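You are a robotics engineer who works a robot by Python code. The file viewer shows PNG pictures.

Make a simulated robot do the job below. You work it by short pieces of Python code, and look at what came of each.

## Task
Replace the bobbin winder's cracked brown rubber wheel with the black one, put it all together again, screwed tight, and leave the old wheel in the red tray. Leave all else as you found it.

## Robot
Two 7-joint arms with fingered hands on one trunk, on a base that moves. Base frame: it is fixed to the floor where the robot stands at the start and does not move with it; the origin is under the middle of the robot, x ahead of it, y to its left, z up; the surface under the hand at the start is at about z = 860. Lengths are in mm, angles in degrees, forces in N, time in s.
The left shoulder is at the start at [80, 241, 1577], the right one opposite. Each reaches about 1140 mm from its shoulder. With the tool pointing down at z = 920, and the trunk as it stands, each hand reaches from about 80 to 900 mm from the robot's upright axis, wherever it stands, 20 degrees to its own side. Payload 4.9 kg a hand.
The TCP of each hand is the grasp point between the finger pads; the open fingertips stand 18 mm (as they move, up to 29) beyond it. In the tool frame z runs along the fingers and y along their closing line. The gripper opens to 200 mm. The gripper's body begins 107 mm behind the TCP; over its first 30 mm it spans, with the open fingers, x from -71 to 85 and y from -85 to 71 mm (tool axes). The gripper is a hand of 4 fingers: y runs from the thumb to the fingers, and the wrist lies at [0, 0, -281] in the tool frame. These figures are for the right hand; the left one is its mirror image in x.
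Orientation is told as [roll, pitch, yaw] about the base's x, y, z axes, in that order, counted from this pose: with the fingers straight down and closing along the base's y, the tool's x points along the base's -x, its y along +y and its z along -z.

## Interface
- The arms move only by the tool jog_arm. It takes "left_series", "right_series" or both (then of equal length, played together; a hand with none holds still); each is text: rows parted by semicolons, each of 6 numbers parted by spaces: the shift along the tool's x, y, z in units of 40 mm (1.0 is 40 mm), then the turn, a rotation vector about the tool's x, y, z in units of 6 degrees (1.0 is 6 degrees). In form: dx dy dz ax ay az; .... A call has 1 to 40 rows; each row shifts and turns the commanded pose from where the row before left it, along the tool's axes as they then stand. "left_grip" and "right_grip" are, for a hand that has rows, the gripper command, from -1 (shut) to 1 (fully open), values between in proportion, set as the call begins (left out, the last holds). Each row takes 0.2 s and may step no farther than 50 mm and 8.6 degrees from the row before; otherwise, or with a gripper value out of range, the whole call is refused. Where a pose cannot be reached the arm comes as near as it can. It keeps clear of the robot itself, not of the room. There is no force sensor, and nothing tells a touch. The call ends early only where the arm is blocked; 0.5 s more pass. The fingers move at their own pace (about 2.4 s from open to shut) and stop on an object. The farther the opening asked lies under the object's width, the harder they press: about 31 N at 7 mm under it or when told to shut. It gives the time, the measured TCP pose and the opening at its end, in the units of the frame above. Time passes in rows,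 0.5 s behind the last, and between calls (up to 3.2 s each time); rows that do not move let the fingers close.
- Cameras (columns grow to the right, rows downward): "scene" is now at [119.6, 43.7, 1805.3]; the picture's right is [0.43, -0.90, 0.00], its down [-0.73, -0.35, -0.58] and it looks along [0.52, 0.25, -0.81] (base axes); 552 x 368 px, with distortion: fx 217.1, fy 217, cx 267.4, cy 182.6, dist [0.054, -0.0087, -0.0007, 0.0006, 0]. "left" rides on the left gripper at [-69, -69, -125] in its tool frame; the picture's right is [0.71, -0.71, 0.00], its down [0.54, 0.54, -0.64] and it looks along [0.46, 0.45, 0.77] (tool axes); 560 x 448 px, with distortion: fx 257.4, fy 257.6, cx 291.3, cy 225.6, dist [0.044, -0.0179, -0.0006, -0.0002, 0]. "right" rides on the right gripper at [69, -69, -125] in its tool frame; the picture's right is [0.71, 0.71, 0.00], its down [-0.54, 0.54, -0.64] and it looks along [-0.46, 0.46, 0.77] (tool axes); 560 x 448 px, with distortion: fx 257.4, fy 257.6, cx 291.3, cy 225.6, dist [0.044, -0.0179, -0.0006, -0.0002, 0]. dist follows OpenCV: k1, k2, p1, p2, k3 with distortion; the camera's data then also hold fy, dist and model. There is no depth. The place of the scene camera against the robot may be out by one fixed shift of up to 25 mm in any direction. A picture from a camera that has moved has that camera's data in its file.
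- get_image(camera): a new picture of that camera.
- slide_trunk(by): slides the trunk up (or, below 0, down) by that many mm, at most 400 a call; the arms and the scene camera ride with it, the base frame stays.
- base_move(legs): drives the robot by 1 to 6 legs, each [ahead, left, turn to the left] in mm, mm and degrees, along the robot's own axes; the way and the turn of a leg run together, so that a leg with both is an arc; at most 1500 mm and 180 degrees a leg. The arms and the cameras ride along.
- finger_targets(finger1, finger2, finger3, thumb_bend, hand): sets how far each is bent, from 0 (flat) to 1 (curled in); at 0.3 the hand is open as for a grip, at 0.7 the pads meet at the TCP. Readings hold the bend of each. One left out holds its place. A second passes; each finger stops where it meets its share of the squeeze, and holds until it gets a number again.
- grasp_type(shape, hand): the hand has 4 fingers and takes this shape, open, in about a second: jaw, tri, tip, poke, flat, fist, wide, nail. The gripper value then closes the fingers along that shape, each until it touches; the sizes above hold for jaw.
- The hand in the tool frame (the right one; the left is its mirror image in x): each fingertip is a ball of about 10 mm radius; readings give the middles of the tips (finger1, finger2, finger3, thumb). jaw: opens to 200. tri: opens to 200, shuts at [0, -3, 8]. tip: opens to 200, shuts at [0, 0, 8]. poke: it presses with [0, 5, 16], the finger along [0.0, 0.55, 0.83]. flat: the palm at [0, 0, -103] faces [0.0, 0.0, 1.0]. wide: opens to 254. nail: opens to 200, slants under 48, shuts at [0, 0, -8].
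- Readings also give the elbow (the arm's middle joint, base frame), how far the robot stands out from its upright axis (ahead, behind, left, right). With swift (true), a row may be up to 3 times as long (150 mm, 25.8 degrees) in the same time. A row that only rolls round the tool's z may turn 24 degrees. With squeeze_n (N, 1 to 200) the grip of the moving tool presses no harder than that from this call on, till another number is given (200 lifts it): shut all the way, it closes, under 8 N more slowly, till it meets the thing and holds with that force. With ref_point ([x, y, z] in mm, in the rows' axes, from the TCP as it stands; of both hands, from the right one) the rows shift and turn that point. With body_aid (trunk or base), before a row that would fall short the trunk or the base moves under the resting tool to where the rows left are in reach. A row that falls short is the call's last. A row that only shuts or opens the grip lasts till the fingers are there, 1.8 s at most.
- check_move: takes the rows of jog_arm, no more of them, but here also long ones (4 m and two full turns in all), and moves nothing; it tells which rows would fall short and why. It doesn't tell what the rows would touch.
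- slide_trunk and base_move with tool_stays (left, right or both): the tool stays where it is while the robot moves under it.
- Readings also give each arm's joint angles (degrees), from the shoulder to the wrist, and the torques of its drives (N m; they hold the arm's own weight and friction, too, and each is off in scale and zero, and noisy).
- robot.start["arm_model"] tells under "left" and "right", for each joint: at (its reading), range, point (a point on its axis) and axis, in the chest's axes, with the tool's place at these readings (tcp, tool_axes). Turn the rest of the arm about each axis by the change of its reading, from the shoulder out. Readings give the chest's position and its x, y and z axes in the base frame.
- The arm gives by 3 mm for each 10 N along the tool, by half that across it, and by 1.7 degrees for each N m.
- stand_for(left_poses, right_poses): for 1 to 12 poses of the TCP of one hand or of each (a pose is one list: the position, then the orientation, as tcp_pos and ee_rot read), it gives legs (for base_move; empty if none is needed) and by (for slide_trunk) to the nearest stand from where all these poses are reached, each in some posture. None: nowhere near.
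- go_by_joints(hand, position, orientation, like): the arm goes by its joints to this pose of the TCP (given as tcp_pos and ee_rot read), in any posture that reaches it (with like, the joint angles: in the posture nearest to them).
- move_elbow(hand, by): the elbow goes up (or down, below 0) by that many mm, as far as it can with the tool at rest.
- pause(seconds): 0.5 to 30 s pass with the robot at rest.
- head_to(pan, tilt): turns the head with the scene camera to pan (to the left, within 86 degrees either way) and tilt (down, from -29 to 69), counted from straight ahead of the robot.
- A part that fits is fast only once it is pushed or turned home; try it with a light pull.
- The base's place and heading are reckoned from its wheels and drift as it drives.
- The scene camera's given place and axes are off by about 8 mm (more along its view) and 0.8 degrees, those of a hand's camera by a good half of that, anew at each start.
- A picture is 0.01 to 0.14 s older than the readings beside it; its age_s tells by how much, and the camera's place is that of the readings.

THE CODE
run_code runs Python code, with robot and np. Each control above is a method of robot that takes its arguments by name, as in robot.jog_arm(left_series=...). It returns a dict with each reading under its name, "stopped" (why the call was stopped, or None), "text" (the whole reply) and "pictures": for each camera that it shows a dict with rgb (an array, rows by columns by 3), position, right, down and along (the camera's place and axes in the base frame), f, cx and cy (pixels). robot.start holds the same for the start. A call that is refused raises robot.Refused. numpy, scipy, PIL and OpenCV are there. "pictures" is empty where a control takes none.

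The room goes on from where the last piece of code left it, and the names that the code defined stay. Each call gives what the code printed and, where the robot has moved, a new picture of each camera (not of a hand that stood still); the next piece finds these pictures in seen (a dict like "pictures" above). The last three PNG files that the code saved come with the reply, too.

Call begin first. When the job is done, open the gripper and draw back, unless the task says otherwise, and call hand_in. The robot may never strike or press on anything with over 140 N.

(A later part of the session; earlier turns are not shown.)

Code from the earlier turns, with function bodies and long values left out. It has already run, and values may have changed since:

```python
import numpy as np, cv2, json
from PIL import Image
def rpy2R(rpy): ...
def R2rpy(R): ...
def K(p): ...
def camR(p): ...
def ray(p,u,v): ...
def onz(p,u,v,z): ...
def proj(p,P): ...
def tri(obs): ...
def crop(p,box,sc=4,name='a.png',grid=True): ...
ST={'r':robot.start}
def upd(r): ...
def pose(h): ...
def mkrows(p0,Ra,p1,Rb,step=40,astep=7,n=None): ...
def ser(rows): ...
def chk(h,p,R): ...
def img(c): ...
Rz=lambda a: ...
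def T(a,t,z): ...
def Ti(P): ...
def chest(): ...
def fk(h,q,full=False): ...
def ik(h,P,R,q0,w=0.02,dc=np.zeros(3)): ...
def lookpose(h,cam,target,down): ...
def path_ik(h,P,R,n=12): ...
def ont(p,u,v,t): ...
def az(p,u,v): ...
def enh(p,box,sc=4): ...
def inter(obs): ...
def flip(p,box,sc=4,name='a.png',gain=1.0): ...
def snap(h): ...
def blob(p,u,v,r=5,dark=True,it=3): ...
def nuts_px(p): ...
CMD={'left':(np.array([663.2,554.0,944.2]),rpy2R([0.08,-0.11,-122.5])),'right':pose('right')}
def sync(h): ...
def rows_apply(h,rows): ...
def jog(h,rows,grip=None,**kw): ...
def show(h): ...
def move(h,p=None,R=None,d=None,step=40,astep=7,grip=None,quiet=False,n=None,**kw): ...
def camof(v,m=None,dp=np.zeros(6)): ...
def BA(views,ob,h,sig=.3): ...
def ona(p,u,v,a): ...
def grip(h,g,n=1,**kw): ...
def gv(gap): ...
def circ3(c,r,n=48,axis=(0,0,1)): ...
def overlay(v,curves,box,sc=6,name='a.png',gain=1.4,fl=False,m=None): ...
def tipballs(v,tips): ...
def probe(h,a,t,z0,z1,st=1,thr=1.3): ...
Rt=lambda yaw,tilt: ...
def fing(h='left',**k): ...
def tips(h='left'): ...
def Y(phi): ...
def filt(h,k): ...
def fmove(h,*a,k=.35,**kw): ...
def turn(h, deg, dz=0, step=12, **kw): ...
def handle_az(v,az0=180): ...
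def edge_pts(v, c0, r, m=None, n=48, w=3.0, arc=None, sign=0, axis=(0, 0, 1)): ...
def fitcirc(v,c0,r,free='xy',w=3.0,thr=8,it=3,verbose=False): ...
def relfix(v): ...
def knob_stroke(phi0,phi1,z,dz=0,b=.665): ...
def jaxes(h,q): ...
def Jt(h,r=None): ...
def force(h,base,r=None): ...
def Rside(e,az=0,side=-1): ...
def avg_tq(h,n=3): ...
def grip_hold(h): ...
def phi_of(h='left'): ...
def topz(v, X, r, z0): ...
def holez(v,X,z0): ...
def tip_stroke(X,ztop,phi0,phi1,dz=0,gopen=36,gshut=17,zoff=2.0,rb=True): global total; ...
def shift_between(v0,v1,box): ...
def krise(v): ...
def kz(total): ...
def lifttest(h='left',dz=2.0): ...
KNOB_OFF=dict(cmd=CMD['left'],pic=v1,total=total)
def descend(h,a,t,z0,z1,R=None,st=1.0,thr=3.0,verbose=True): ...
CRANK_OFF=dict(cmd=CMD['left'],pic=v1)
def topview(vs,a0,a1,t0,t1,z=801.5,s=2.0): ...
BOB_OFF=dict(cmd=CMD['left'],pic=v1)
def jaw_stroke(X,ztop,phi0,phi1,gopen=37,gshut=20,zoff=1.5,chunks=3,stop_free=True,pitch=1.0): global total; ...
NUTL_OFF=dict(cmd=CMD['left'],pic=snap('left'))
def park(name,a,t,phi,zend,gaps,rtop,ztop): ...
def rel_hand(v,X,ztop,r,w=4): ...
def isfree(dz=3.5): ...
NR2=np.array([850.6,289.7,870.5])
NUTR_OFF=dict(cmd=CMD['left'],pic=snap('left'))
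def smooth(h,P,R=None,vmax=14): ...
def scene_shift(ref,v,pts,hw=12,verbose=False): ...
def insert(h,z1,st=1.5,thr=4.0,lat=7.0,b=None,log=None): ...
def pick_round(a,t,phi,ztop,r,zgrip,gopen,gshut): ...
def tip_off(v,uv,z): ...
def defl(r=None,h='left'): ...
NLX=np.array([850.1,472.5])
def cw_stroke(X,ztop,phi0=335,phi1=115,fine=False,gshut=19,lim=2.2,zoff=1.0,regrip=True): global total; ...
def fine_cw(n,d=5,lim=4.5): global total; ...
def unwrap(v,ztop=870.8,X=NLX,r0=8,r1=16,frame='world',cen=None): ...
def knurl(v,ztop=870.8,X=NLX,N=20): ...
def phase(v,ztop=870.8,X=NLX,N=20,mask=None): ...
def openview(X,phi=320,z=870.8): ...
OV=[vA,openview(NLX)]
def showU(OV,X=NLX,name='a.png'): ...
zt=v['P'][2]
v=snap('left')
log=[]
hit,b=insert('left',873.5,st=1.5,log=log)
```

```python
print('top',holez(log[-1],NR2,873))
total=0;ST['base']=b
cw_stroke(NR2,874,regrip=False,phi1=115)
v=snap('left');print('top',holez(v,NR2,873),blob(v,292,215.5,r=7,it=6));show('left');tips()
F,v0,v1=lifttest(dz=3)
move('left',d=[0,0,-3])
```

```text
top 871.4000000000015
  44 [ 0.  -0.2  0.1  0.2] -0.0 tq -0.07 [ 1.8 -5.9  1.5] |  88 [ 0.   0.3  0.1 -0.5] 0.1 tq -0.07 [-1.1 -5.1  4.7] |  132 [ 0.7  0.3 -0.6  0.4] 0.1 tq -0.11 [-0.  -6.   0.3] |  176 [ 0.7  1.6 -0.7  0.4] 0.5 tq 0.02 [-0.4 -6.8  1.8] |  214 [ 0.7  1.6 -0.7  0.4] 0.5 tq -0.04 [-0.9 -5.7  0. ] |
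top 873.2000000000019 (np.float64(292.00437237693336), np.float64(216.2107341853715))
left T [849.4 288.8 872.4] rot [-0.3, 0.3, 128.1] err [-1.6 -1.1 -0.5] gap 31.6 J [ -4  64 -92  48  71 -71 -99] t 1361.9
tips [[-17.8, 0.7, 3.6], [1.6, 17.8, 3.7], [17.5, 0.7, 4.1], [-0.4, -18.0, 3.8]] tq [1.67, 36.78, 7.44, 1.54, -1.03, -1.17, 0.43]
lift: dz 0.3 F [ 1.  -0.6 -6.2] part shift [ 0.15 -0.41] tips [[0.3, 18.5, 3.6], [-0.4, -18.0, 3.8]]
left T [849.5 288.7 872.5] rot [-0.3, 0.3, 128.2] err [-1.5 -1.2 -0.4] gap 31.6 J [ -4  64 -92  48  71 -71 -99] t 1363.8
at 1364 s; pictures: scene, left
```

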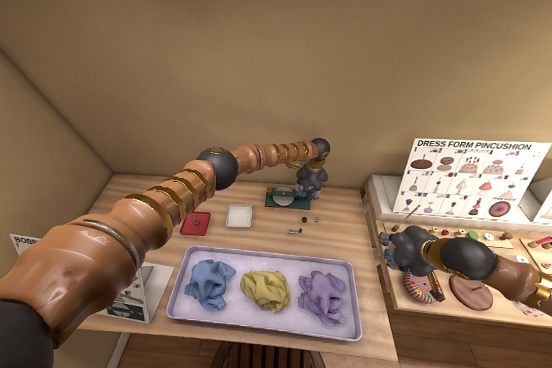

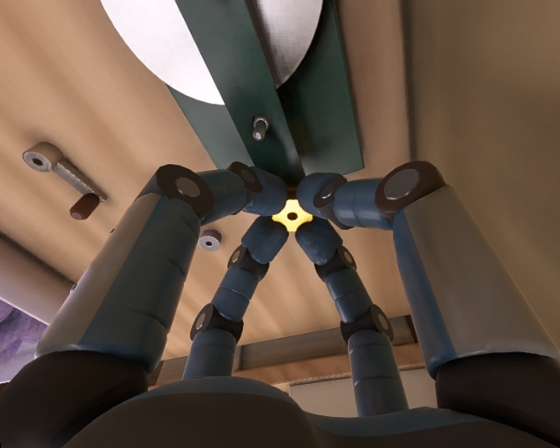

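```python
NRX=np.array([850.4,289.3])
for k in range(4):
    zt=873.2-(total-214)/360*0.8
    if cw_stroke(NRX,zt,zoff=0.3): break
```

```text
top 874.3 (exp 873.2) F0 [-0.1  1.2 -2. ] [-0.2 -0.1 -0.3  0.6]
  258 [-0.2 -1.2 -0.6  0.6] -0.7 tq 0.03 [ 2.  -0.5 -1.9] |  302 [-0.2 -0.1 -0.  -0.6] -0.1 tq -0.03 [ 0.5 -1.5 -2.8] |  346 [-0.2 -0.1 -0.  -0. ] -0.1 tq 0.03 [ 1.2 -4.  -5. ] |  390 [-0.2 -0.1 -0.  -0. ] -0.1 tq -0.0 [-0.1 -4.1 -3.9] |  434 [-0.2  0.2 -0.   0.3] 0.0 tq -0.12 [-1.1 -2.6 -3.1] |
top 874.6 (exp 872.7) F0 [ 1.   0.9 -0.6] [-0.1  1.6  1.   0.6]
  478 [-0.1 -0.6 -0.3  0.6] -0.3 tq -0.04 [ 2.7 -0.3 -1.8] |  522 [-1.2 -0.6 -0.3  0.6] -0.7 tq -0.09 [ 0.7 -1.  -1.7] |  566 [-0.4  0.5 -0.3  0.3] -0.1 tq 0.01 [ 1.6 -2.9 -1.8] |  610 [-0.4  0.5 -0.3  0.3] -0.1 tq -0.01 [ 1.3 -2.1 -2.3] |  654 [-0.4  0.5 -0.3  0.3] -0.1 tq -0.06 [-2.4 -1.7 -1.5] |
top 874.5 (exp 872.2) F0 [ 1.8  1.7 -2.8] [-0.9  1.4  1.2 -0.2]
  698 [-0.6  1.4  1.2 -0.2] 0.7 tq -0.03 [ 1.7 -0.2 -2.6] |  742 [-0.6  0.2 -0.1 -0.2] -0.2 tq 0.07 [ 1.9  0.  -1.9] |  786 [-0.2  0.4 -0.1 -0.9] 0.0 tq -0.1 [ 0.7 -0.5 -2.1] |  830 [-0.2  0.4  0.1 -0.9] 0.1 tq -0.11 [ 0.2 -0.8 -1.4] |  874 [-0.2  0.4  0.1 -0.9] 0.1 tq -0.19 [-1.9 -0.5 -2.1] |
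top 873.4 (exp 871.7) F0 [ 1.5  2.1 -1.5] [-0.3  0.3  0.6 -0.5]
  918 [-0.3  0.3  0.6 -0.5] 0.2 tq -0.03 [2.6 1.2 0.5] |  962 [-0.3  0.4  0.6 -0.5] 0.2 tq -0.02 [ 1.1  1.1 -0.3] |  1006 [-0.3  0.4 -0.9 -0. ] -0.3 tq -0.03 [ 1.7 -1.9 -2.5] |  1050 [-0.3  0.4 -0.9 -0. ] -0.3 tq -0.03 [ 1.  -2.2 -2.6] |  1094 [-0.3  0.4 -0.4 -0. ] -0.1 tq -0.12 [-0.7  0.   0.3] |
at 1413 s; pictures: scene, left
```

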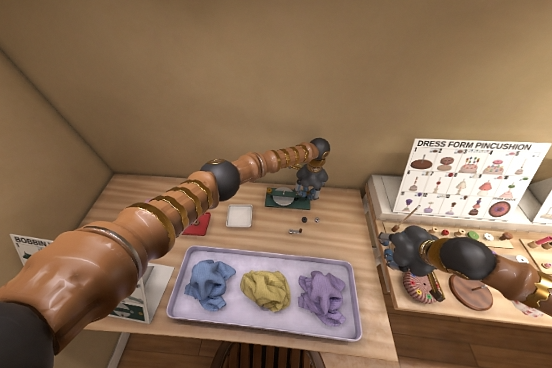

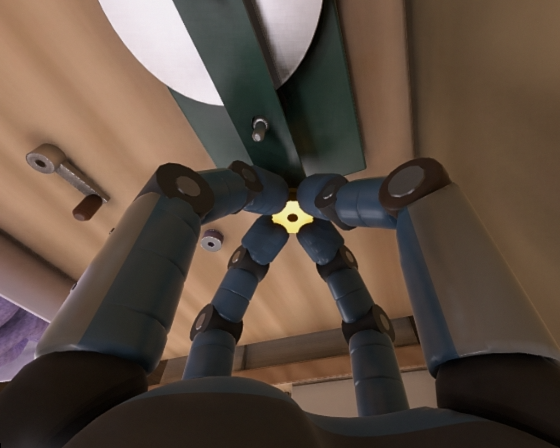

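```python
def cw2(X,z,phi0=335,phi1=115,st=22,gshut=19,tlim=.2):
    global total
    grip('left',gv(37))
    turn('left',phi0-phi_of(),step=22);filt('left',.3)
    fmove('left',T(X[0],X[1],z),Y(phi0),quiet=True)
    ST['base']=avg_tq('left',2);v=snap('left');zt=holez(v,X,z)
    grip('left',gv(gshut));grip('left',gv(gshut),1)
    print('top %.1f'%zt,'F0',force('left',ST['base'])[0],defl())
    while phi_of()>phi1+.5:
        d=min(st,phi_of()-phi1);r=turn('left',-d,dz=-d/360*.7,step=11);total+=d;df=defl();F,tq=force('left',ST['base'])
        print(' %d'%total,'%.1f'%df[:3].mean(),tq,end=' |')
        if df[:3].mean()>2.2 or tq>tlim: print('RESIST',F);return True
    print(F);return False
for k in range(4):
    if cw2(NRX,max(871.2,872.0-k*.4)): break
```

```text
top 874.3 F0 [ 1.4  1.7 -0.6] [-0.3 -0.5  1.1  0.5]
 1116 0.1 0.03 | 1138 0.1 0.02 | 1160 0.1 0.11 | 1182 0.1 0.03 | 1204 -0.1 0.05 | 1226 0.9 0.0 | 1248 0.9 0.0 | 1270 -0.5 -0.09 | 1292 -0.5 -0.08 | 1314 0.2 -0.12 |[ 0.5 -1.1 -3.6]
top 875.2 F0 [-0.2  2.   0.2] [-1.   0.1  0.2 -0.2]
 1336 0.4 -0.11 | 1358 -0.4 -0.09 | 1380 -0.4 -0.08 | 1402 -0.3 -0.01 | 1424 -0.0 -0.12 | 1446 -0.2 -0.11 | 1468 -0.2 -0.15 | 1490 -0.2 -0.15 | 1512 -0.2 -0.12 | 1534 -0.8 -0.18 |[-0.9 -1.7 -1.6]
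top 872.7 F0 [ 1.6  0.6 -0.7] [-0.1  0.1  0.7  0.3]
 1556 0.3 -0.02 | 1578 -0.0 -0.0 | 1600 -0.0 -0.07 | 1622 0.6 -0.04 | 1644 -0.2 0.04 | 1666 0.1 -0.04 | 1688 -0.2 -0.03 | 1710 0.2 -0.03 | 1732 0.2 -0.11 | 1754 -0.3 -0.05 |[-0.8 -3.8 -3.5]
top 873.1 F0 [ 2.3  1.5 -1.5] [-1.9  0.5  1.9 -0.9]
 1776 -0.1 0.01 | 1798 -0.3 0.1 | 1820 -0.3 0.09 | 1842 -0.3 -0.08 | 1864 -0.3 0.03 | 1886 -0.1 -0.0 | 1908 -0.1 0.12 | 1930 0.3 -0.07 | 1952 0.1 -0.01 | 1974 0.1 0.04 |[-0.1 -1.6 -2.4]
at 1467 s; pictures: scene
```

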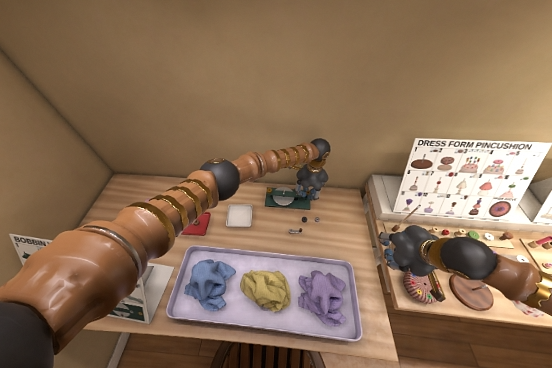

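```python
vo=openview(NRX,phi=130,z=871.5)
vp=openview(NRX,phi=310,z=871.5)
print(holez(vo,NRX,872),holez(vp,NRX,872))
a=overlay(vo,[circ3(T(NRX[0],NRX[1],852.3),10),circ3(T(NRX[0],NRX[1],870.3),12.5)],(250,160,330,245),7,None)
b_=overlay(vp,[circ3(T(NRX[0],NRX[1],852.3),10),circ3(T(NRX[0],NRX[1],870.3),12.5)],(250,160,330,245),7,None)
c_=overlay(OV[-1],[circ3(T(NLX[0],NLX[1],852.3),10),circ3(T(NLX[0],NLX[1],870.3),12.5)],(250,160,330,245),7,None)
Image.fromarray(np.hstack([a,b_,c_])).save('a.png')
```

```text
874.4000000000024 872.600000000002
at 1475 s; pictures: scene, left, a.png
```

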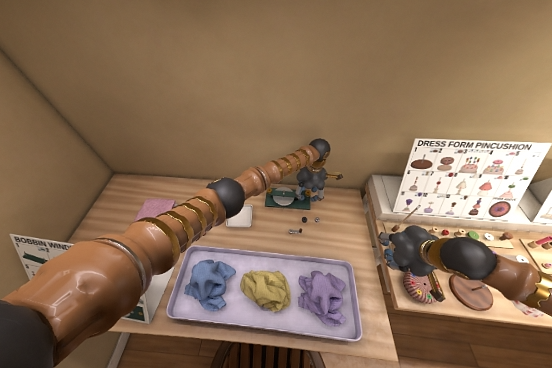

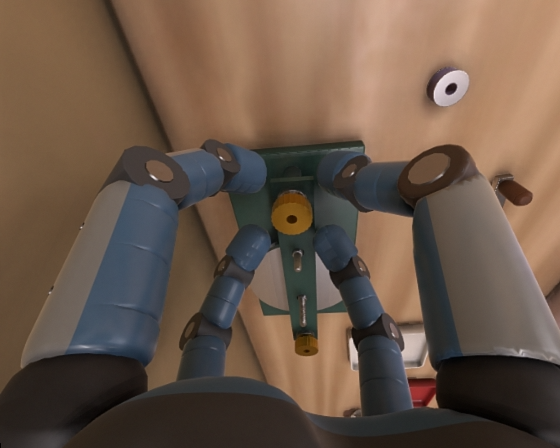

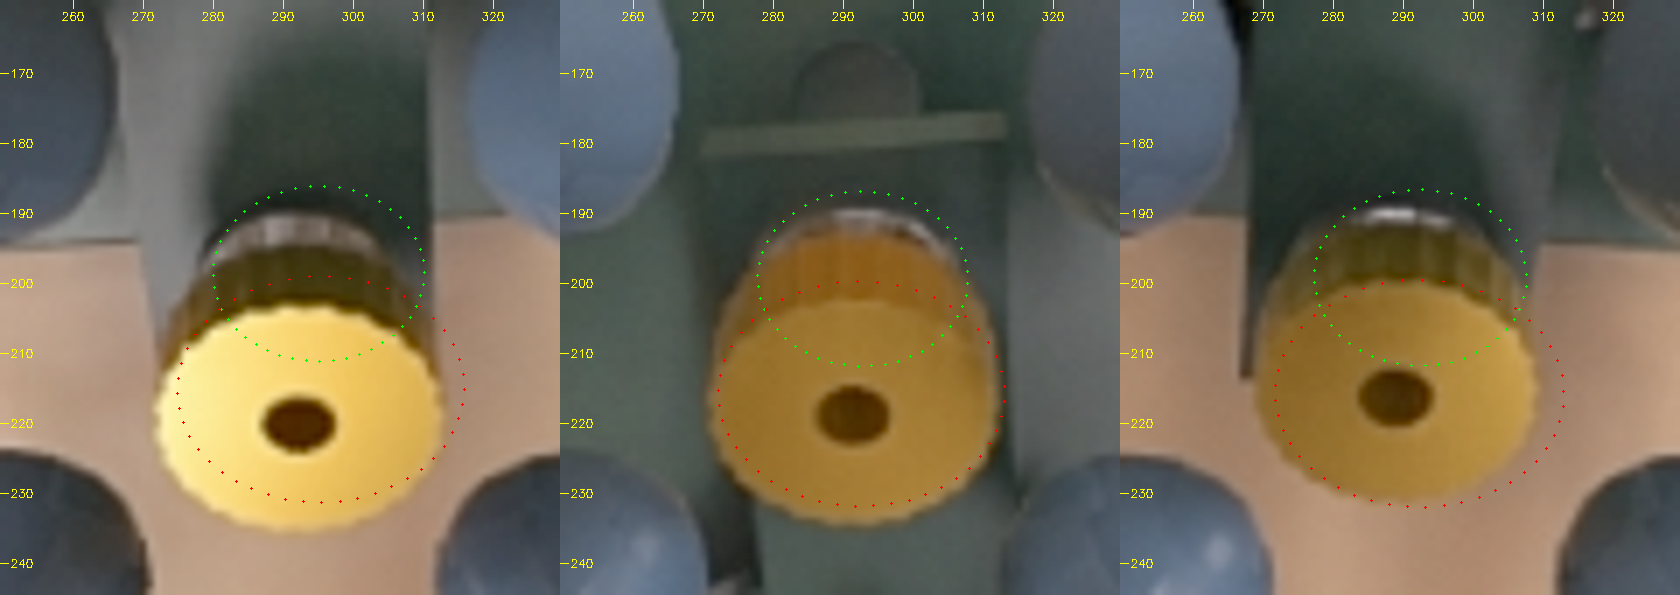

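```python
def gapmeas(v,X):
    u,w=blob(v,*proj(camof(v),T(X[0],X[1],872.5))[0],r=7,it=6);return round(u,1),round(w,1)
print(Ti(vo['P']),Ti(vp['P']),gapmeas(vo,NRX),gapmeas(vp,NRX))
print(tip_off(vo,gapmeas(vo,NRX),873.3)+Ti(vo['P'])[:2],tip_off(vp,gapmeas(vp,NRX),873.3)+Ti(vp['P'])[:2])
fmove('left',T(NRX[0],NRX[1],874),Y(310));b=avg_tq('left',2)
grip('left',gv(30));grip('left',gv(19));grip('left',gv(19));print(force('left',b));tips()
va=snap('left')
for i in range(3):
    move('left',d=[0,0,1.2],quiet=True);v=snap('left');print(np.round(Ti(v['P']),1),force('left',b),gapmeas(v,NRX),shift_between(va,v,(280,172,304,186)))
move('left',d=[0,0,-3.6],quiet=True)
for i in range(3):
    move('left',d=[0,0,-1.2],quiet=True);v=snap('left');print(np.round(Ti(v['P']),1),force('left',b),gapmeas(v,NRX),shift_between(va,v,(280,172,304,186)))
tips()
```

```text
[848.66 289.   870.8 ] [850.41 289.01 871.1 ] (np.float64(292.3), np.float64(220.2)) (np.float64(291.4), np.float64(218.8))
[848.54 288.49] [851.   288.64]
left T [849.1 289.7 873.9] rot [-0.4, 0.2, -37.2] err [-1.3  0.4 -0.1] gap 48.4 J [ -9  51 -58  47  42 -83  87] t 1476.0
(array([ 0.9, -1.6, -2.4]), np.float64(-0.03))
tips [[-19.2, 0.2, 5.4], [0.0, 18.1, 5.3], [19.5, -0.8, 3.7], [-0.2, -19.6, 5.0]] tq [-0.26, 36.85, 6.22, 10.43, -0.24, -0.42, 0.47]
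[850.3 289.6 873. ] (array([-0.4, -0.3, -3.6]), np.float64(-0.08)) (np.float64(291.7), np.float64(216.5)) [ 0.08 -0.09]
[850.3 289.5 872.9] (array([ 0.1, -0.4, -7.6]), np.float64(-0.03)) (np.float64(291.7), np.float64(216.7)) [ 0.61 -0.03]
[850.3 289.5 873. ] (array([  0. ,  -0.1, -10.3]), np.float64(-0.14)) (np.float64(291.7), np.float64(216.7)) [ 0.73 -0.09]
[850.3 289.4 872.5] (array([-0.9,  1.9, -1.5]), np.float64(-0.09)) (np.float64(291.7), np.float64(217.1)) [0.96 0.22]
[850.2 289.1 872.3] (array([-1.7,  2.5,  1.1]), np.float64(0.05)) (np.float64(291.7), np.float64(217.2)) [0.98 0.28]
[850.3 289.2 872.2] (array([-2.8,  0.4,  4.6]), np.float64(-0.04)) (np.float64(291.7), np.float64(217.4)) [1.14 0.45]
tips [[-18.7, 0.1, 4.8], [0.0, 18.1, 5.3], [17.8, 0.5, 3.0], [-0.6, -18.3, 5.0]] tq [0.24, 34.83, 5.71, 8.63, -0.51, 0.76, 0.44]
at 1482 s; pictures: scene, left
```

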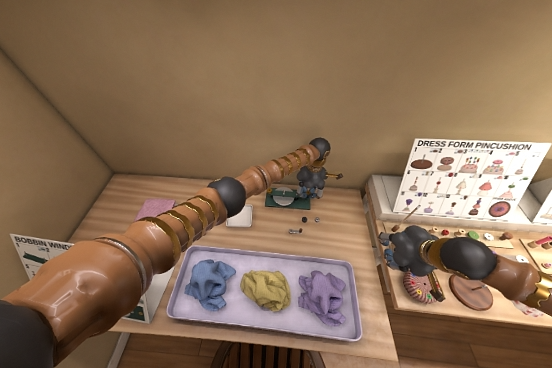

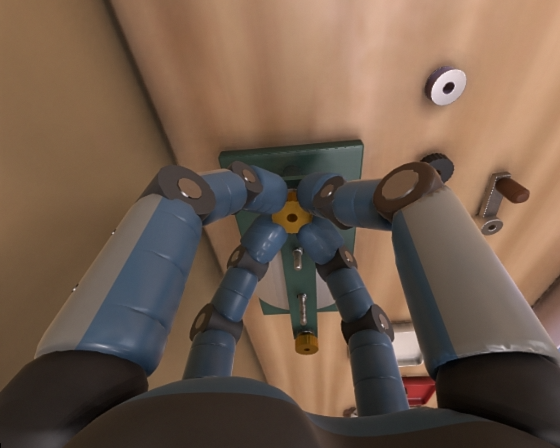

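```python
def nut_h(v,X):
    # distance (px) from the bridge's end edge / washer rim to the hole
    u,w=blob(v,*proj(camof(v),T(X[0],X[1],872))[0],r=7,it=6)
    g=v['rgb'][168:198,int(round(u))-3:int(round(u))+4].astype(float).mean(1).sum(1)
    return u,w,g
def cw3(X,z,phi0=335,phi1=115,st=22,gshut=19,tlim=.22,push=2.5):
    global total
    grip('left',gv(37));grip('left',gv(50))
    turn('left',phi0-phi_of(),step=22);filt('left',.3)
    fmove('left',T(X[0],X[1],z),Y(phi0),quiet=True)
    ST['base']=avg_tq('left',2);v=snap('left');zt=holez(v,X,z);HV.append(v)
    grip('left',gv(30));grip('left',gv(gshut));grip('left',gv(gshut),1);move('left',d=[0,0,-push],quiet=True)
    print('top %.1f'%zt,'F0',force('left',ST['base'])[0],defl())
    res=False
    while phi_of()>phi1+.5:
        d=min(st,phi_of()-phi1);r=turn('left',-d,dz=-d/360,step=11);total+=d;df=defl();F,tq=force('left',ST['base'])
        print(' %d'%total,'%.1f'%df[:3].mean(),tq,F[2],end=' |')
        if df[:3].mean()>2.2 or tq>tlim: print('RESIST',F);return True
    print(F);move('left',d=[0,0,push],quiet=True);return False
HV=[]
move('left',d=[0,0,2],quiet=True)
for k in range(3):
    if cw3(NRX,873): break
ims=[overlay(x,[],(260,160,325,240),7,None) for x in HV]
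Image.fromarray(np.hstack(ims)).save('a.png')
for x in HV[1:]: print(shift_between(HV[0],x,(272,168,312,186)),shift_between(HV[0],x,(280,208,304,228)))
```

```text
top 873.4 F0 [-1.8 -0.4 -1. ] [ 0.  -0.1 -0.4 -0.2]
 1996 -0.1 -0.0 -0.2 | 2018 -0.1 -0.0 -1.6 | 2040 -0.1 -0.03 -2.6 | 2062 -0.1 -0.07 -1.1 | 2084 -0.1 -0.07 -2.5 | 2106 -0.1 -0.04 -2.3 | 2128 -0.1 -0.12 -2.1 | 2150 -0.1 -0.08 -2.1 | 2172 0.0 -0.12 -2.5 | 2194 0.0 -0.14 -2.6 |[-2.8 -3.9 -2.6]
top 870.8 F0 [1.5 1.  2.2] [ 0.1 -0.8 -0.1 -0.5]
 2216 -0.3 -0.13 3.8 | 2238 -0.3 -0.04 4.1 | 2260 -0.3 -0.03 3.8 | 2282 -0.4 -0.04 4.1 | 2304 -0.4 -0.16 1.5 | 2326 -0.4 -0.22 1.8 | 2348 -0.4 -0.03 2.4 | 2370 -0.4 -0.08 0.7 | 2392 -0.4 -0.13 1.8 | 2414 -0.4 -0.18 2.7 |[-5.2 -3.1  2.7]
top 871.2 F0 [-1.4  1.   1.6] [-0.9  0.4 -0.3 -0.4]
 2436 -0.1 0.17 3.6 | 2458 -0.1 -0.0 4.6 | 2480 0.0 0.02 3.3 | 2502 0.1 -0.01 1.3 | 2524 0.2 -0.02 1.3 | 2546 0.1 -0.14 1.1 | 2568 0.4 -0.16 4.0 | 2590 0.7 -0.04 2.8 | 2612 -0.4 -0.01 0.3 | 2634 -0.4 -0.1 0.8 |[-1.6 -3.9  0.8]
[ 0.02 -0.73] [-0.29 -1.31]
[ 0.33 -0.17] [-0.28 -1.72]
at 1536 s; pictures: scene, left, a.png
```

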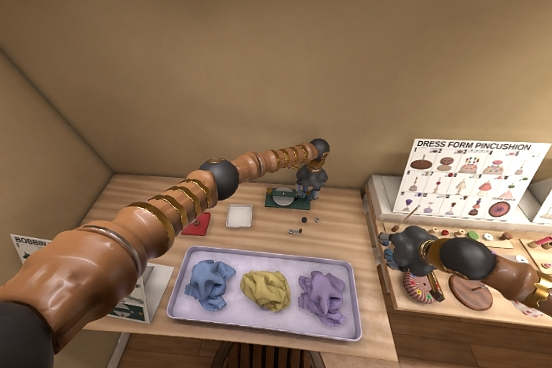

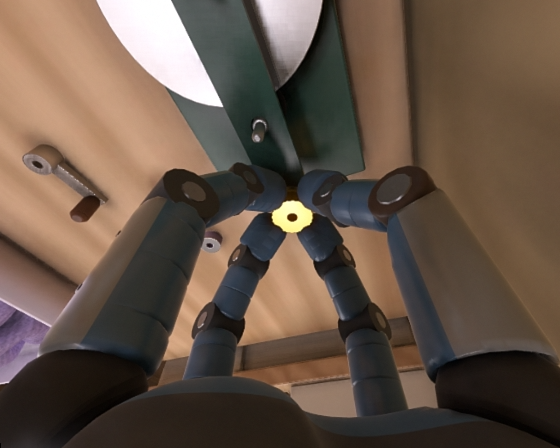

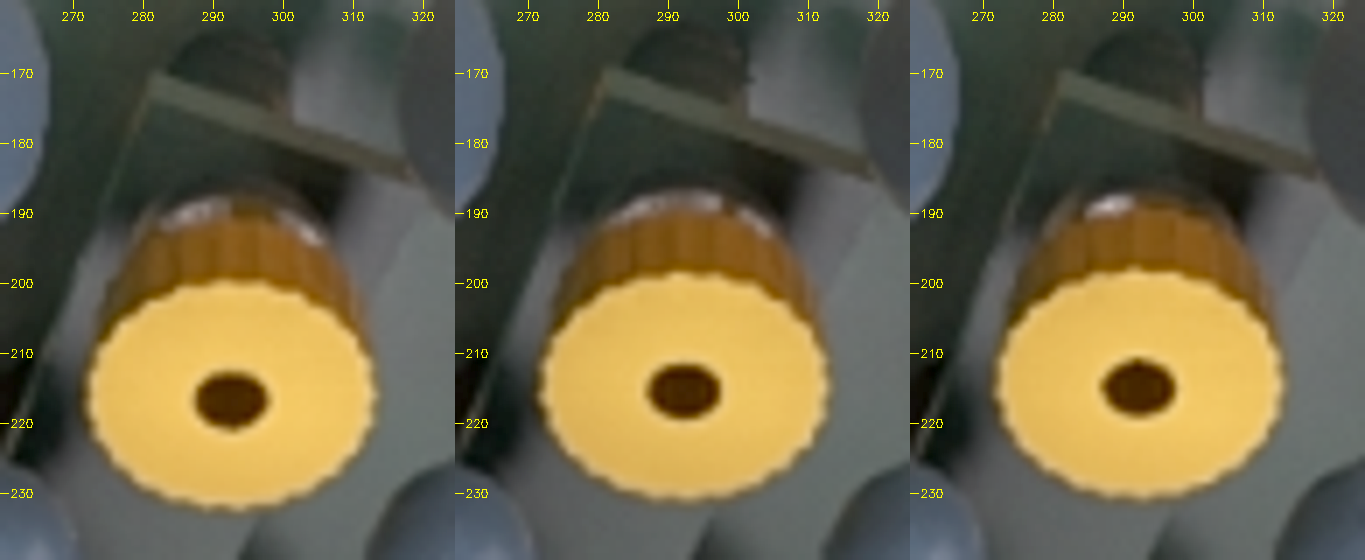

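```python
for k in range(3):
    if cw3(NRX,872.8,push=2): break
ims=[overlay(x,[],(260,160,325,240),6,None) for x in HV[2:]]
Image.fromarray(np.hstack(ims)).save('a.png')
for x in HV[1:]: print(shift_between(HV[0],x,(280,208,304,228))-shift_between(HV[0],x,(272,168,312,186)))
```

```text
top 870.4 F0 [-0.7 -1.4 -4.4] [ 0.  -0.2 -0.1 -0. ]
 2656 -0.3 -0.04 -4.1 | 2678 -0.1 0.03 -2.9 | 2700 -0.1 0.03 -2.6 | 2722 -0.1 -0.01 -4.6 | 2744 -0.0 -0.11 -4.6 | 2766 -0.0 -0.15 -5.7 | 2788 0.2 -0.02 -4.0 | 2810 -0.4 -0.17 -4.0 | 2832 -0.4 -0.25 -5.8 | 2854 -0.0 -0.11 -5.5 |[-2.7  0.3 -5.5]
top 870.1 F0 [-1.3  1.8 -1. ] [ 0.   0.1 -0.1 -0. ]
 2876 0.1 -0.02 1.4 | 2898 -0.2 0.05 1.0 | 2920 -0.2 0.01 1.9 | 2942 0.1 -0.01 1.9 | 2964 -0.1 0.04 5.4 | 2986 -0.1 -0.01 3.4 | 3008 -0.7 -0.06 3.9 | 3030 -0.5 -0.02 3.4 | 3052 -0.5 -0.04 3.5 | 3074 -0.3 -0.07 1.1 |[-2.2 -3.1  1.1]
top 869.3 F0 [ 2.3  1.4 -1.7] [ 0.3 -0.8  0.6  0.1]
 3096 0.0 0.1 -1.6 | 3118 0.7 -0.05 -2.0 | 3140 0.7 0.07 -1.4 | 3162 1.1 0.1 -0.7 | 3184 1.1 0.11 -1.5 | 3206 1.2 0.19 -2.1 | 3228 0.7 0.22 -1.5 | 3250 0.7 0.26 -1.8 |RESIST [-4.1 -3.2 -1.8]
[-0.31 -0.59]
[-0.62 -1.56]
[-0.68 -2.11]
[-0.34 -2.78]
[-0.19 -3.29]
at 1590 s; pictures: scene, left, a.png
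```

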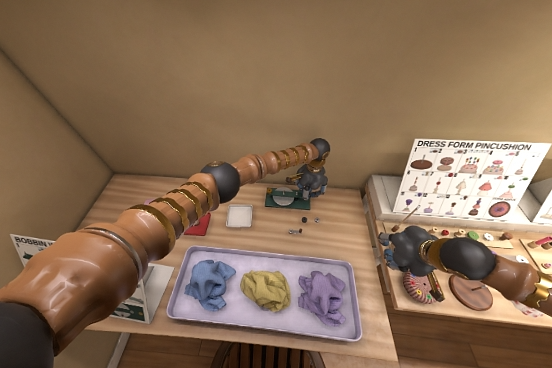

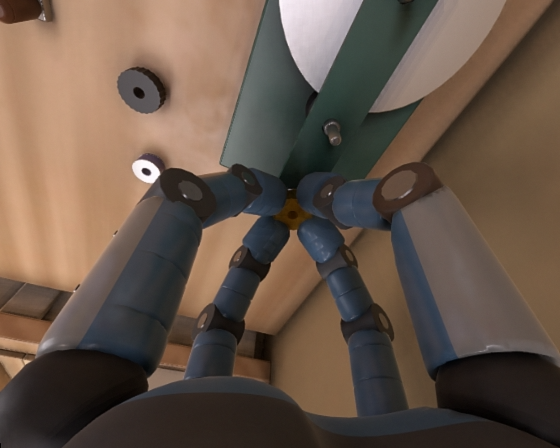

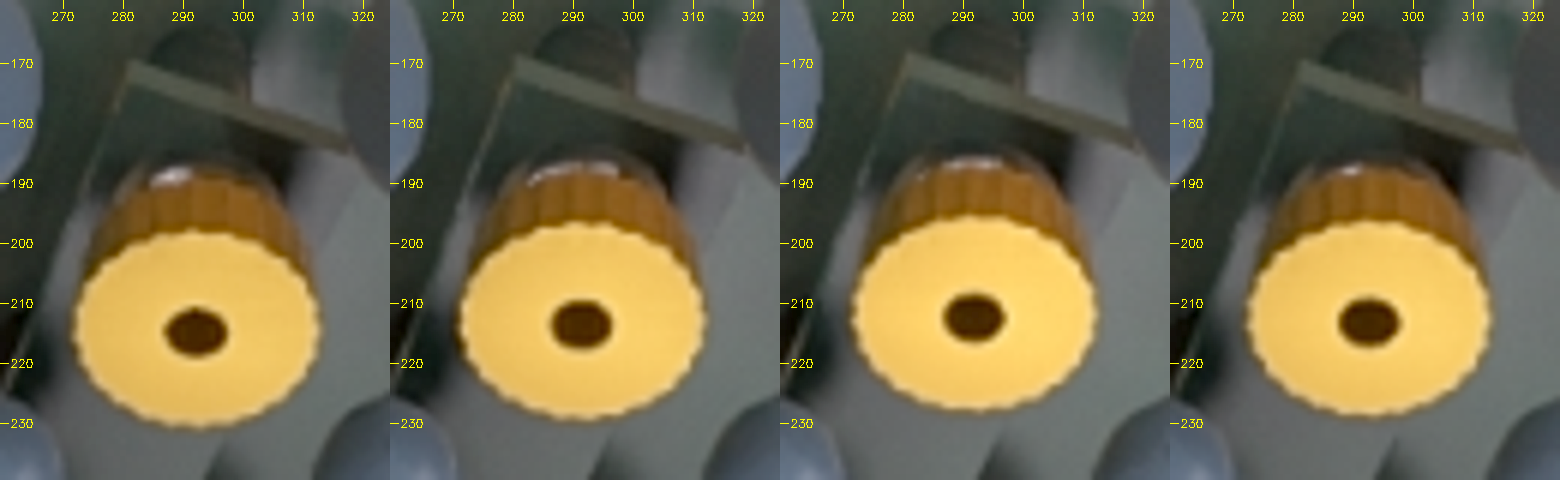

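```python
OVR=[openview(NRX,320,871)]
for ang in (7,4,3):
    grip('left',gv(30));grip('left',gv(19));grip('left',gv(8));grip('left',gv(8));tips()
    fine_cw(ang,6)
    OVR.append(openview(NRX,320,871))
showU(OVR,NRX)
```

```text
tips [[-18.8, -1.4, 3.2], [-0.1, 18.0, 4.2], [18.2, 1.4, 4.2], [0.1, -19.5, 4.0]] tq [-2.27, 35.36, 6.22, 11.43, 1.05, 0.11, 0.48]
  3256 [-0.4  0.5  1.   0.3] 0.4 tq -0.06 [ 2.6  1.3 -2.3] phi 314.0 meas 313.9 0.46
  3262 [2.  2.4 1.4 0.3] 1.9 tq -0.06 [ 3.2  1.5 -2.1] phi 308.0 meas 307.9 0.46
  3268 [2.8 2.8 1.4 0.3] 2.3 tq 0.07 [ 3.1  1.  -2.1] phi 302.0 meas 301.8 0.34
  3274 [2.4 2.9 3.6 0.3] 3.0 tq 0.2 [ 2.5  0.6 -2.2] phi 296.0 meas 296.2 0.22
  3280 [1.2 1.5 0.2 0.3] 1.0 tq 0.33 [ 0.6 -1.3 -1.4] phi 290.0 meas 290.6 0.1
  3286 [-3.  -2.1 -4.8 -0.8] -3.3 tq 0.34 [ 0.5  0.7 -3.4] phi 284.0 meas 284.7 0.1
  3292 [-2.7 -2.1 -3.2 -0.8] -2.7 tq 0.35 [ 2.6  0.7 -1.8] phi 278.0 meas 278.5 0.07
tips [[-17.7, 0.1, 6.9], [1.4, 18.1, 5.5], [18.2, -0.7, 7.0], [0.2, -17.9, 5.7]] tq [-0.3, 40.78, 7.54, 12.1, -0.2, 0.34, 0.41]
  3298 [ 1.3  2.5  0.7 -0.2] 1.5 tq 0.14 [-0.2  0.2 -7.9] phi 313.9 meas 314.1 0.33
  3304 [ 1.5  4.2  2.5 -0.2] 2.7 tq 0.2 [ 0.5 -0.  -8.9] phi 307.9 meas 308.3 0.27
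  3310 [ 1.5  4.2  2.5 -0.2] 2.7 tq 0.39 [ 1.1 -2.2 -8.2] phi 301.9 meas 302.4 0.06
  3316 [ 2.3  1.9  2.5 -0.2] 2.2 tq 0.47 [-0.9 -2.4 -8.3] phi 295.9 meas 296.7 -0.03
tips [[-17.9, -0.1, 6.7], [-1.0, 16.8, 6.5], [18.0, -0.6, 6.4], [-0.3, -18.5, 6.9]] tq [0.78, 41.68, 8.19, 11.6, -0.65, -0.36, 0.54]
  3322 [1.2 1.3 0.8 0.3] 1.1 tq 0.03 [ 0.  -1.3 -9.1] phi 313.9 meas 313.9 0.38
  3328 [2.4 1.2 1.6 0.3] 1.7 tq 0.04 [ 0.2 -2.4 -8.9] phi 307.9 meas 308.2 0.38
  3334 [2.9 3.1 3.3 0.3] 3.1 tq 0.24 [-0.5 -3.4 -7.4] phi 301.9 meas 302.4 0.19
at 1630 s; pictures: scene, left, a.png
```

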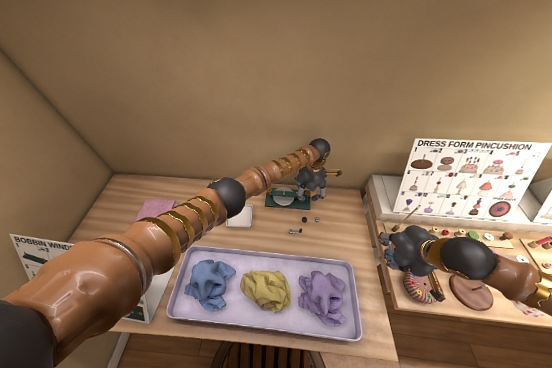

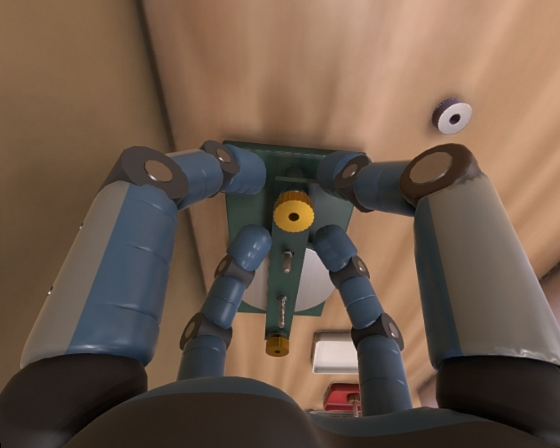

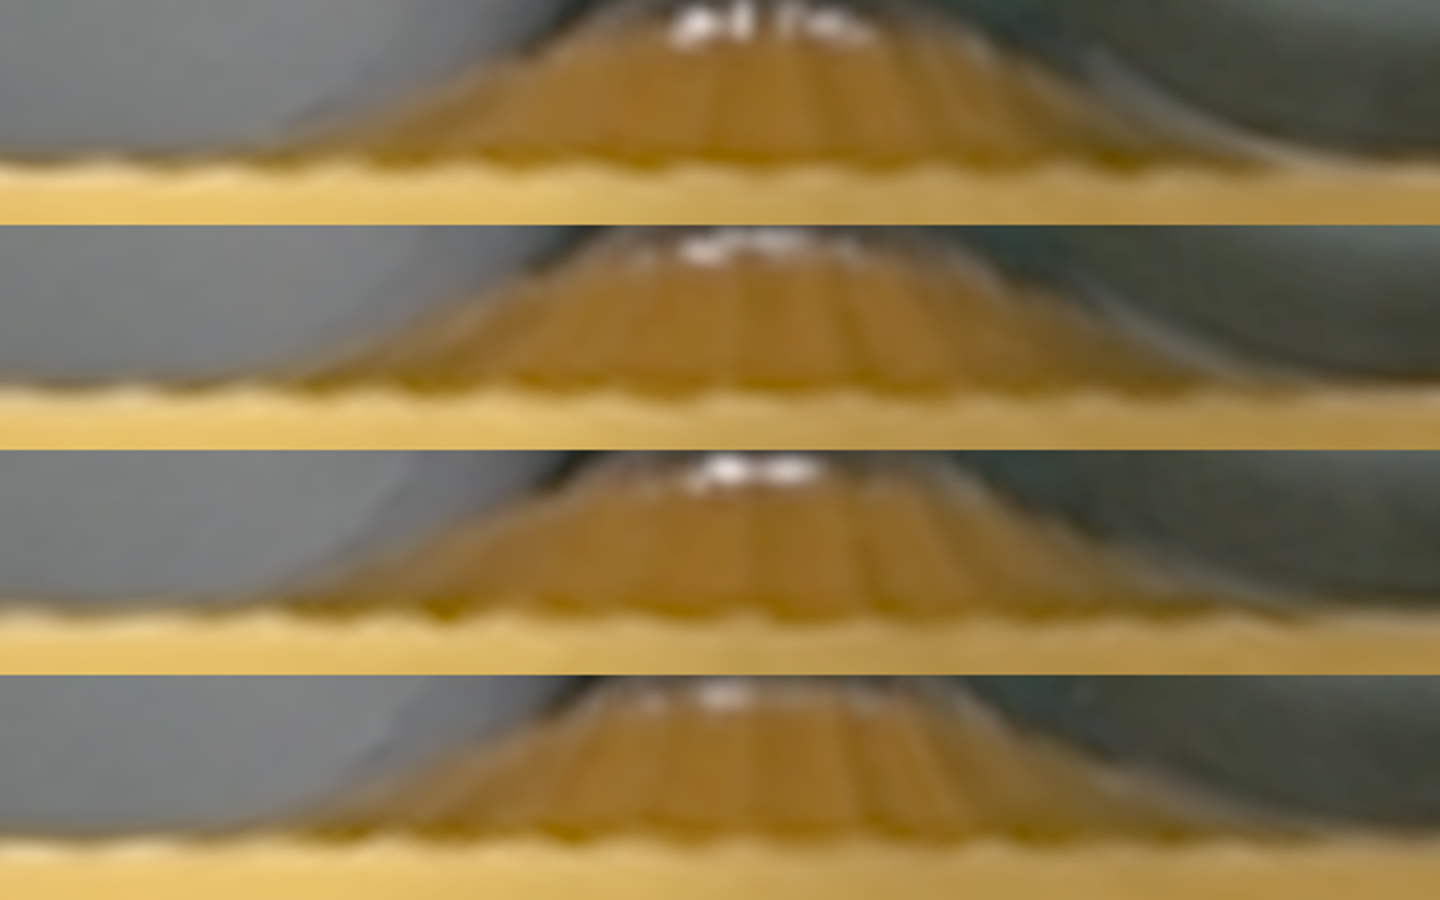

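```python
move('left',d=[0,0,50],step=15,quiet=True)
fmove('left',T(NLX[0],NLX[1],920),Y(320),quiet=True)
fmove('left',T(NLX[0],NLX[1],885),Y(320),step=15,quiet=True)
OV2=[OV[-1],openview(NLX,320,871)]
grip('left',gv(30));grip('left',gv(19));grip('left',gv(8));grip('left',gv(8));tips()
fine_cw(4,6)
OV2.append(openview(NLX,320,871))
showU(OV2,NLX)
move('left',d=[0,0,50],step=15)
print(type(BOB_OFF),BOB_OFF if not isinstance(BOB_OFF,dict) else list(BOB_OFF.keys()))
```

```text
tips [[-17.7, 0.4, 6.4], [-0.8, 17.7, 6.5], [19.1, 0.9, 7.1], [-0.5, -19.3, 6.0]] tq [-0.88, 34.91, 8.98, 15.03, 0.25, 0.36, 0.63]
  3340 [0.9 0.8 1.3 0.1] 1.0 tq -0.18 [  1.    1.3 -11.2] phi 314.0 meas 313.7 0.61
  3346 [1.9 2.7 2.  0.1] 2.2 tq -0.14 [  0.4   0.2 -10.6] phi 308.0 meas 307.8 0.56
  3352 [2.8 3.9 2.8 0.1] 3.2 tq -0.04 [-0.9 -0.5 -7.4] phi 302.0 meas 302.0 0.45
  3358 [2.9 4.3 4.6 0.1] 3.9 tq 0.15 [ -1.   -0.3 -10.2] phi 296.0 meas 296.2 0.28
left T [848.9 472.9 920.4] rot [0.4, -0.1, -27.1] err [-0.8  0.5 -0.9] gap 51.2 J [ 18  43 -62  74  37 -96  91] t 1649.5
<class 'dict'> ['cmd', 'pic']
at 1650 s; pictures: scene, left, a.png
```

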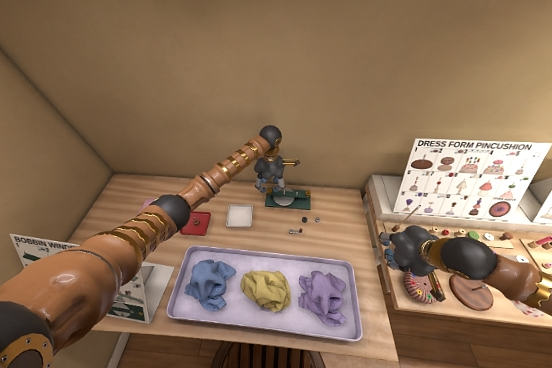

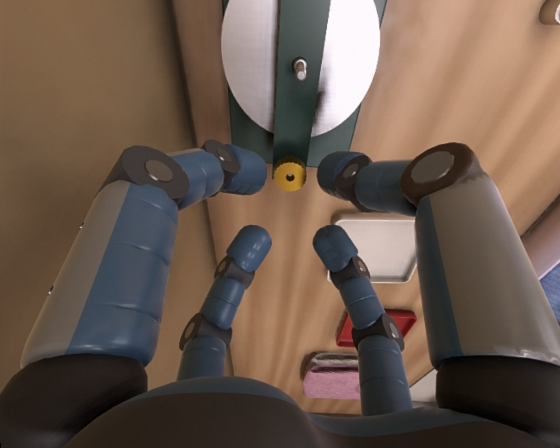

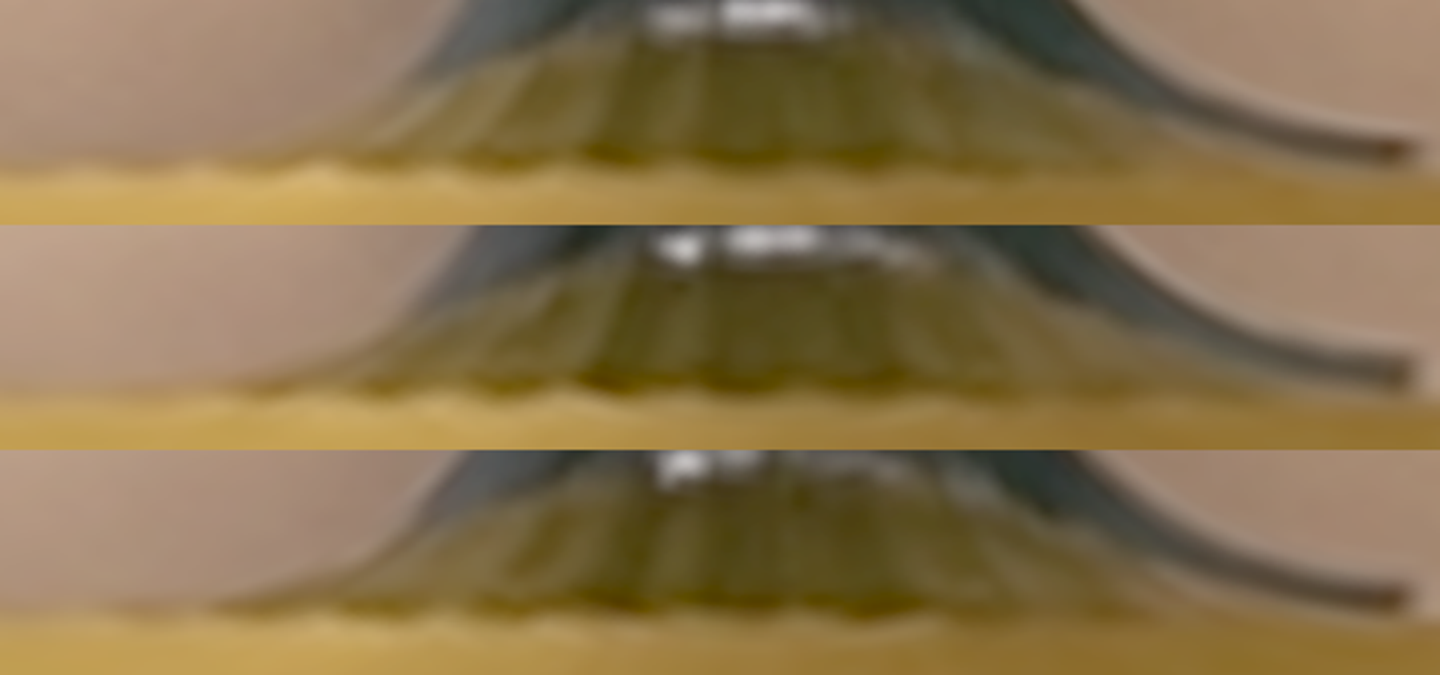

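```python
print(Ti(BOB_OFF['cmd'][0]),Ti(CRANK_OFF['cmd'][0]),Ti(KNOB_OFF['cmd'][0]))
turn('left',225-phi_of(),step=22);filt('left',.3)
fmove('left',T(780,300,925),Y(225),quiet=True)
fmove('left',T(745,239.5,900),Y(225),grip=gv(34));grip('left',gv(34))
fmove('left',T(745,239.5,842),Y(225),step=20)
v=snap('left');d,n,c=rel_hand(v,(745,239.5),814.5,10.25,w=6);print(d,n,c)
a=overlay(v,[circ3(T(*c),10.25)],(250,150,335,235),7,None)
b_=overlay(BOB_OFF['pic'],[],(250,170,335,255),7,None)
Image.fromarray(np.hstack([a,b_])).save('a.png')
```

```text
[850.4  340.98 867.98] [850.2  402.18 876.  ] [850.5  402.54 892.13]
left T [745.1 240.4 898.9] rot [-0.2, 0.2, -122.0] err [ 0.1  0.9 -1.1] gap 37.5 J [ -2  51 -76  68  49 -87  22] t 1653.4
left T [744.8 238.3 843.7] rot [-0.2, 0.1, -122.0] err [-0.2 -1.2  1.7] gap 33.8 J [ -5  50 -77  61  48 -81  19] t 1655.0
[1.43 0.53] 38 [746.19 238.9  814.5 ]
at 1655 s; pictures: scene, left, a.png
```

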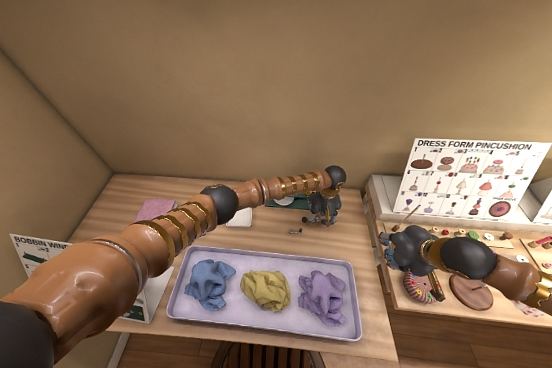

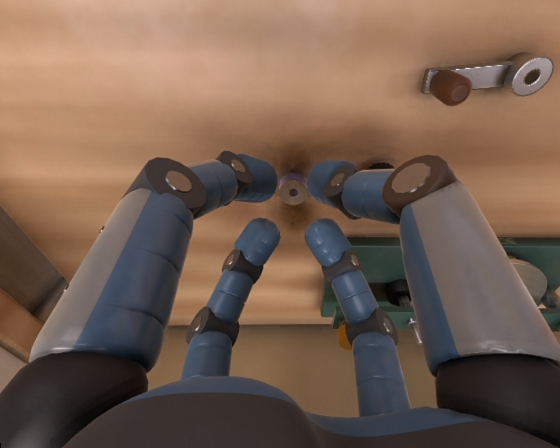

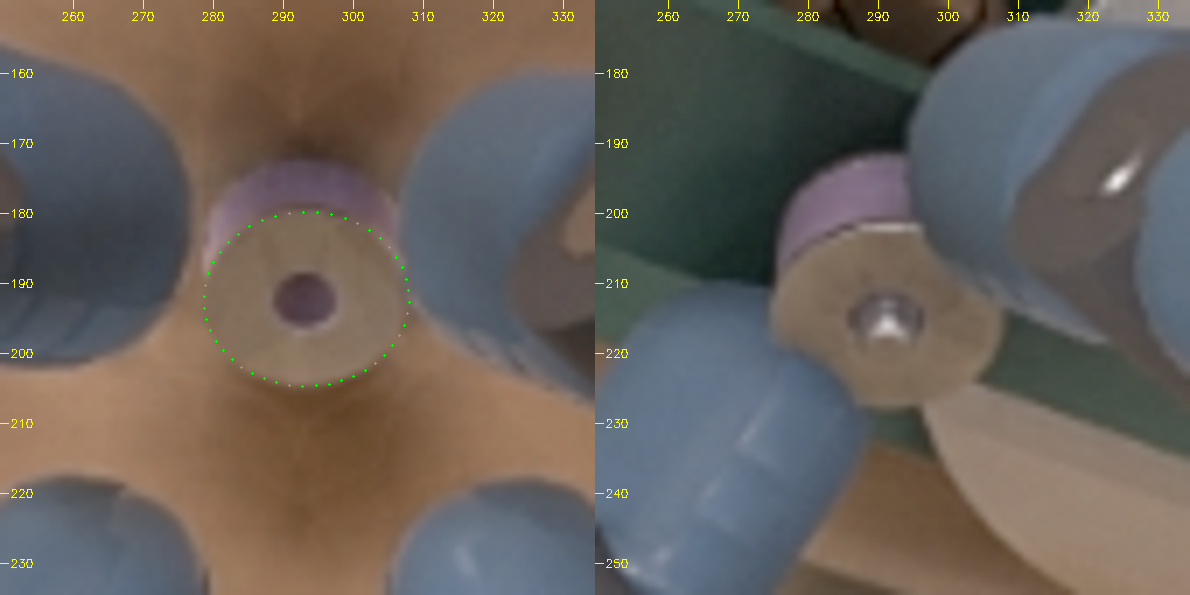

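```python
a_,t_=Ti(CMD['left'][0])[:2]+d
move('left',T(a_,t_,826),Y(225),step=8,quiet=True)
z,hit,b=descend('left',a_,t_,823,819,st=1.3,thr=2.5)
v0=snap('left');d,n,c=rel_hand(v0,(a_,t_),814.5,10.25);print('offset',d,n,hit)
if n>=14 and np.linalg.norm(d)>.9: move('left',d=[d[0],d[1],0],quiet=True)
grip('left',gv(24));tips();grip('left',gv(17),squeeze_n=10);grip('left',gv(17));tips();show('left')
v1=snap('left')
move('left',d=[0,0,8],step=4,quiet=True);tips();v2=snap('left')
Image.fromarray(np.hstack([overlay(x,[],(255,175,330,250),6,None) for x in (v0,v1,v2)])).save('a.png')
```

```text
z 821.7 meas [746.4 239.8 821.7] F [ 0.2 -0.1 -0.1]
  z 820.4 meas [747.  240.2 820.5] F [ 0.2  0.3 -0.7]
  z 819.1 meas [746.3 240.4 820.1] F [ 0.1  0.1 -0.5]
offset [-2.69  0.22] 40 False
tips [[-21.5, -0.7, 7.2], [0.4, 20.8, 7.9], [21.2, 1.3, 7.5], [0.7, -21.2, 8.2]] tq [-0.54, 30.19, 8.2, 9.16, -0.06, -0.06, 0.32]
tips [[-16.3, 0.2, 7.3], [0.1, 15.8, 5.7], [17.1, 0.3, 5.6], [-0.5, -16.6, 6.4]] tq [-0.99, 31.76, 8.01, 8.79, 0.04, 0.0, 0.5]
left T [744.6 241.1 818.6] rot [0.2, 0.0, -122.0] err [ 0.9  1.3 -0.5] gap 21.7 J [ -6  48 -76  58  48 -78  18] t 1661.2
tips [[-16.3, 0.2, 7.3], [0.1, 15.8, 5.7], [17.1, 0.3, 5.6], [-0.5, -16.6, 6.4]] tq [-1.05, 32.0, 8.5, 8.23, 0.09, 0.03, 0.42]
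at 1662 s; pictures: scene, left, a.png
```

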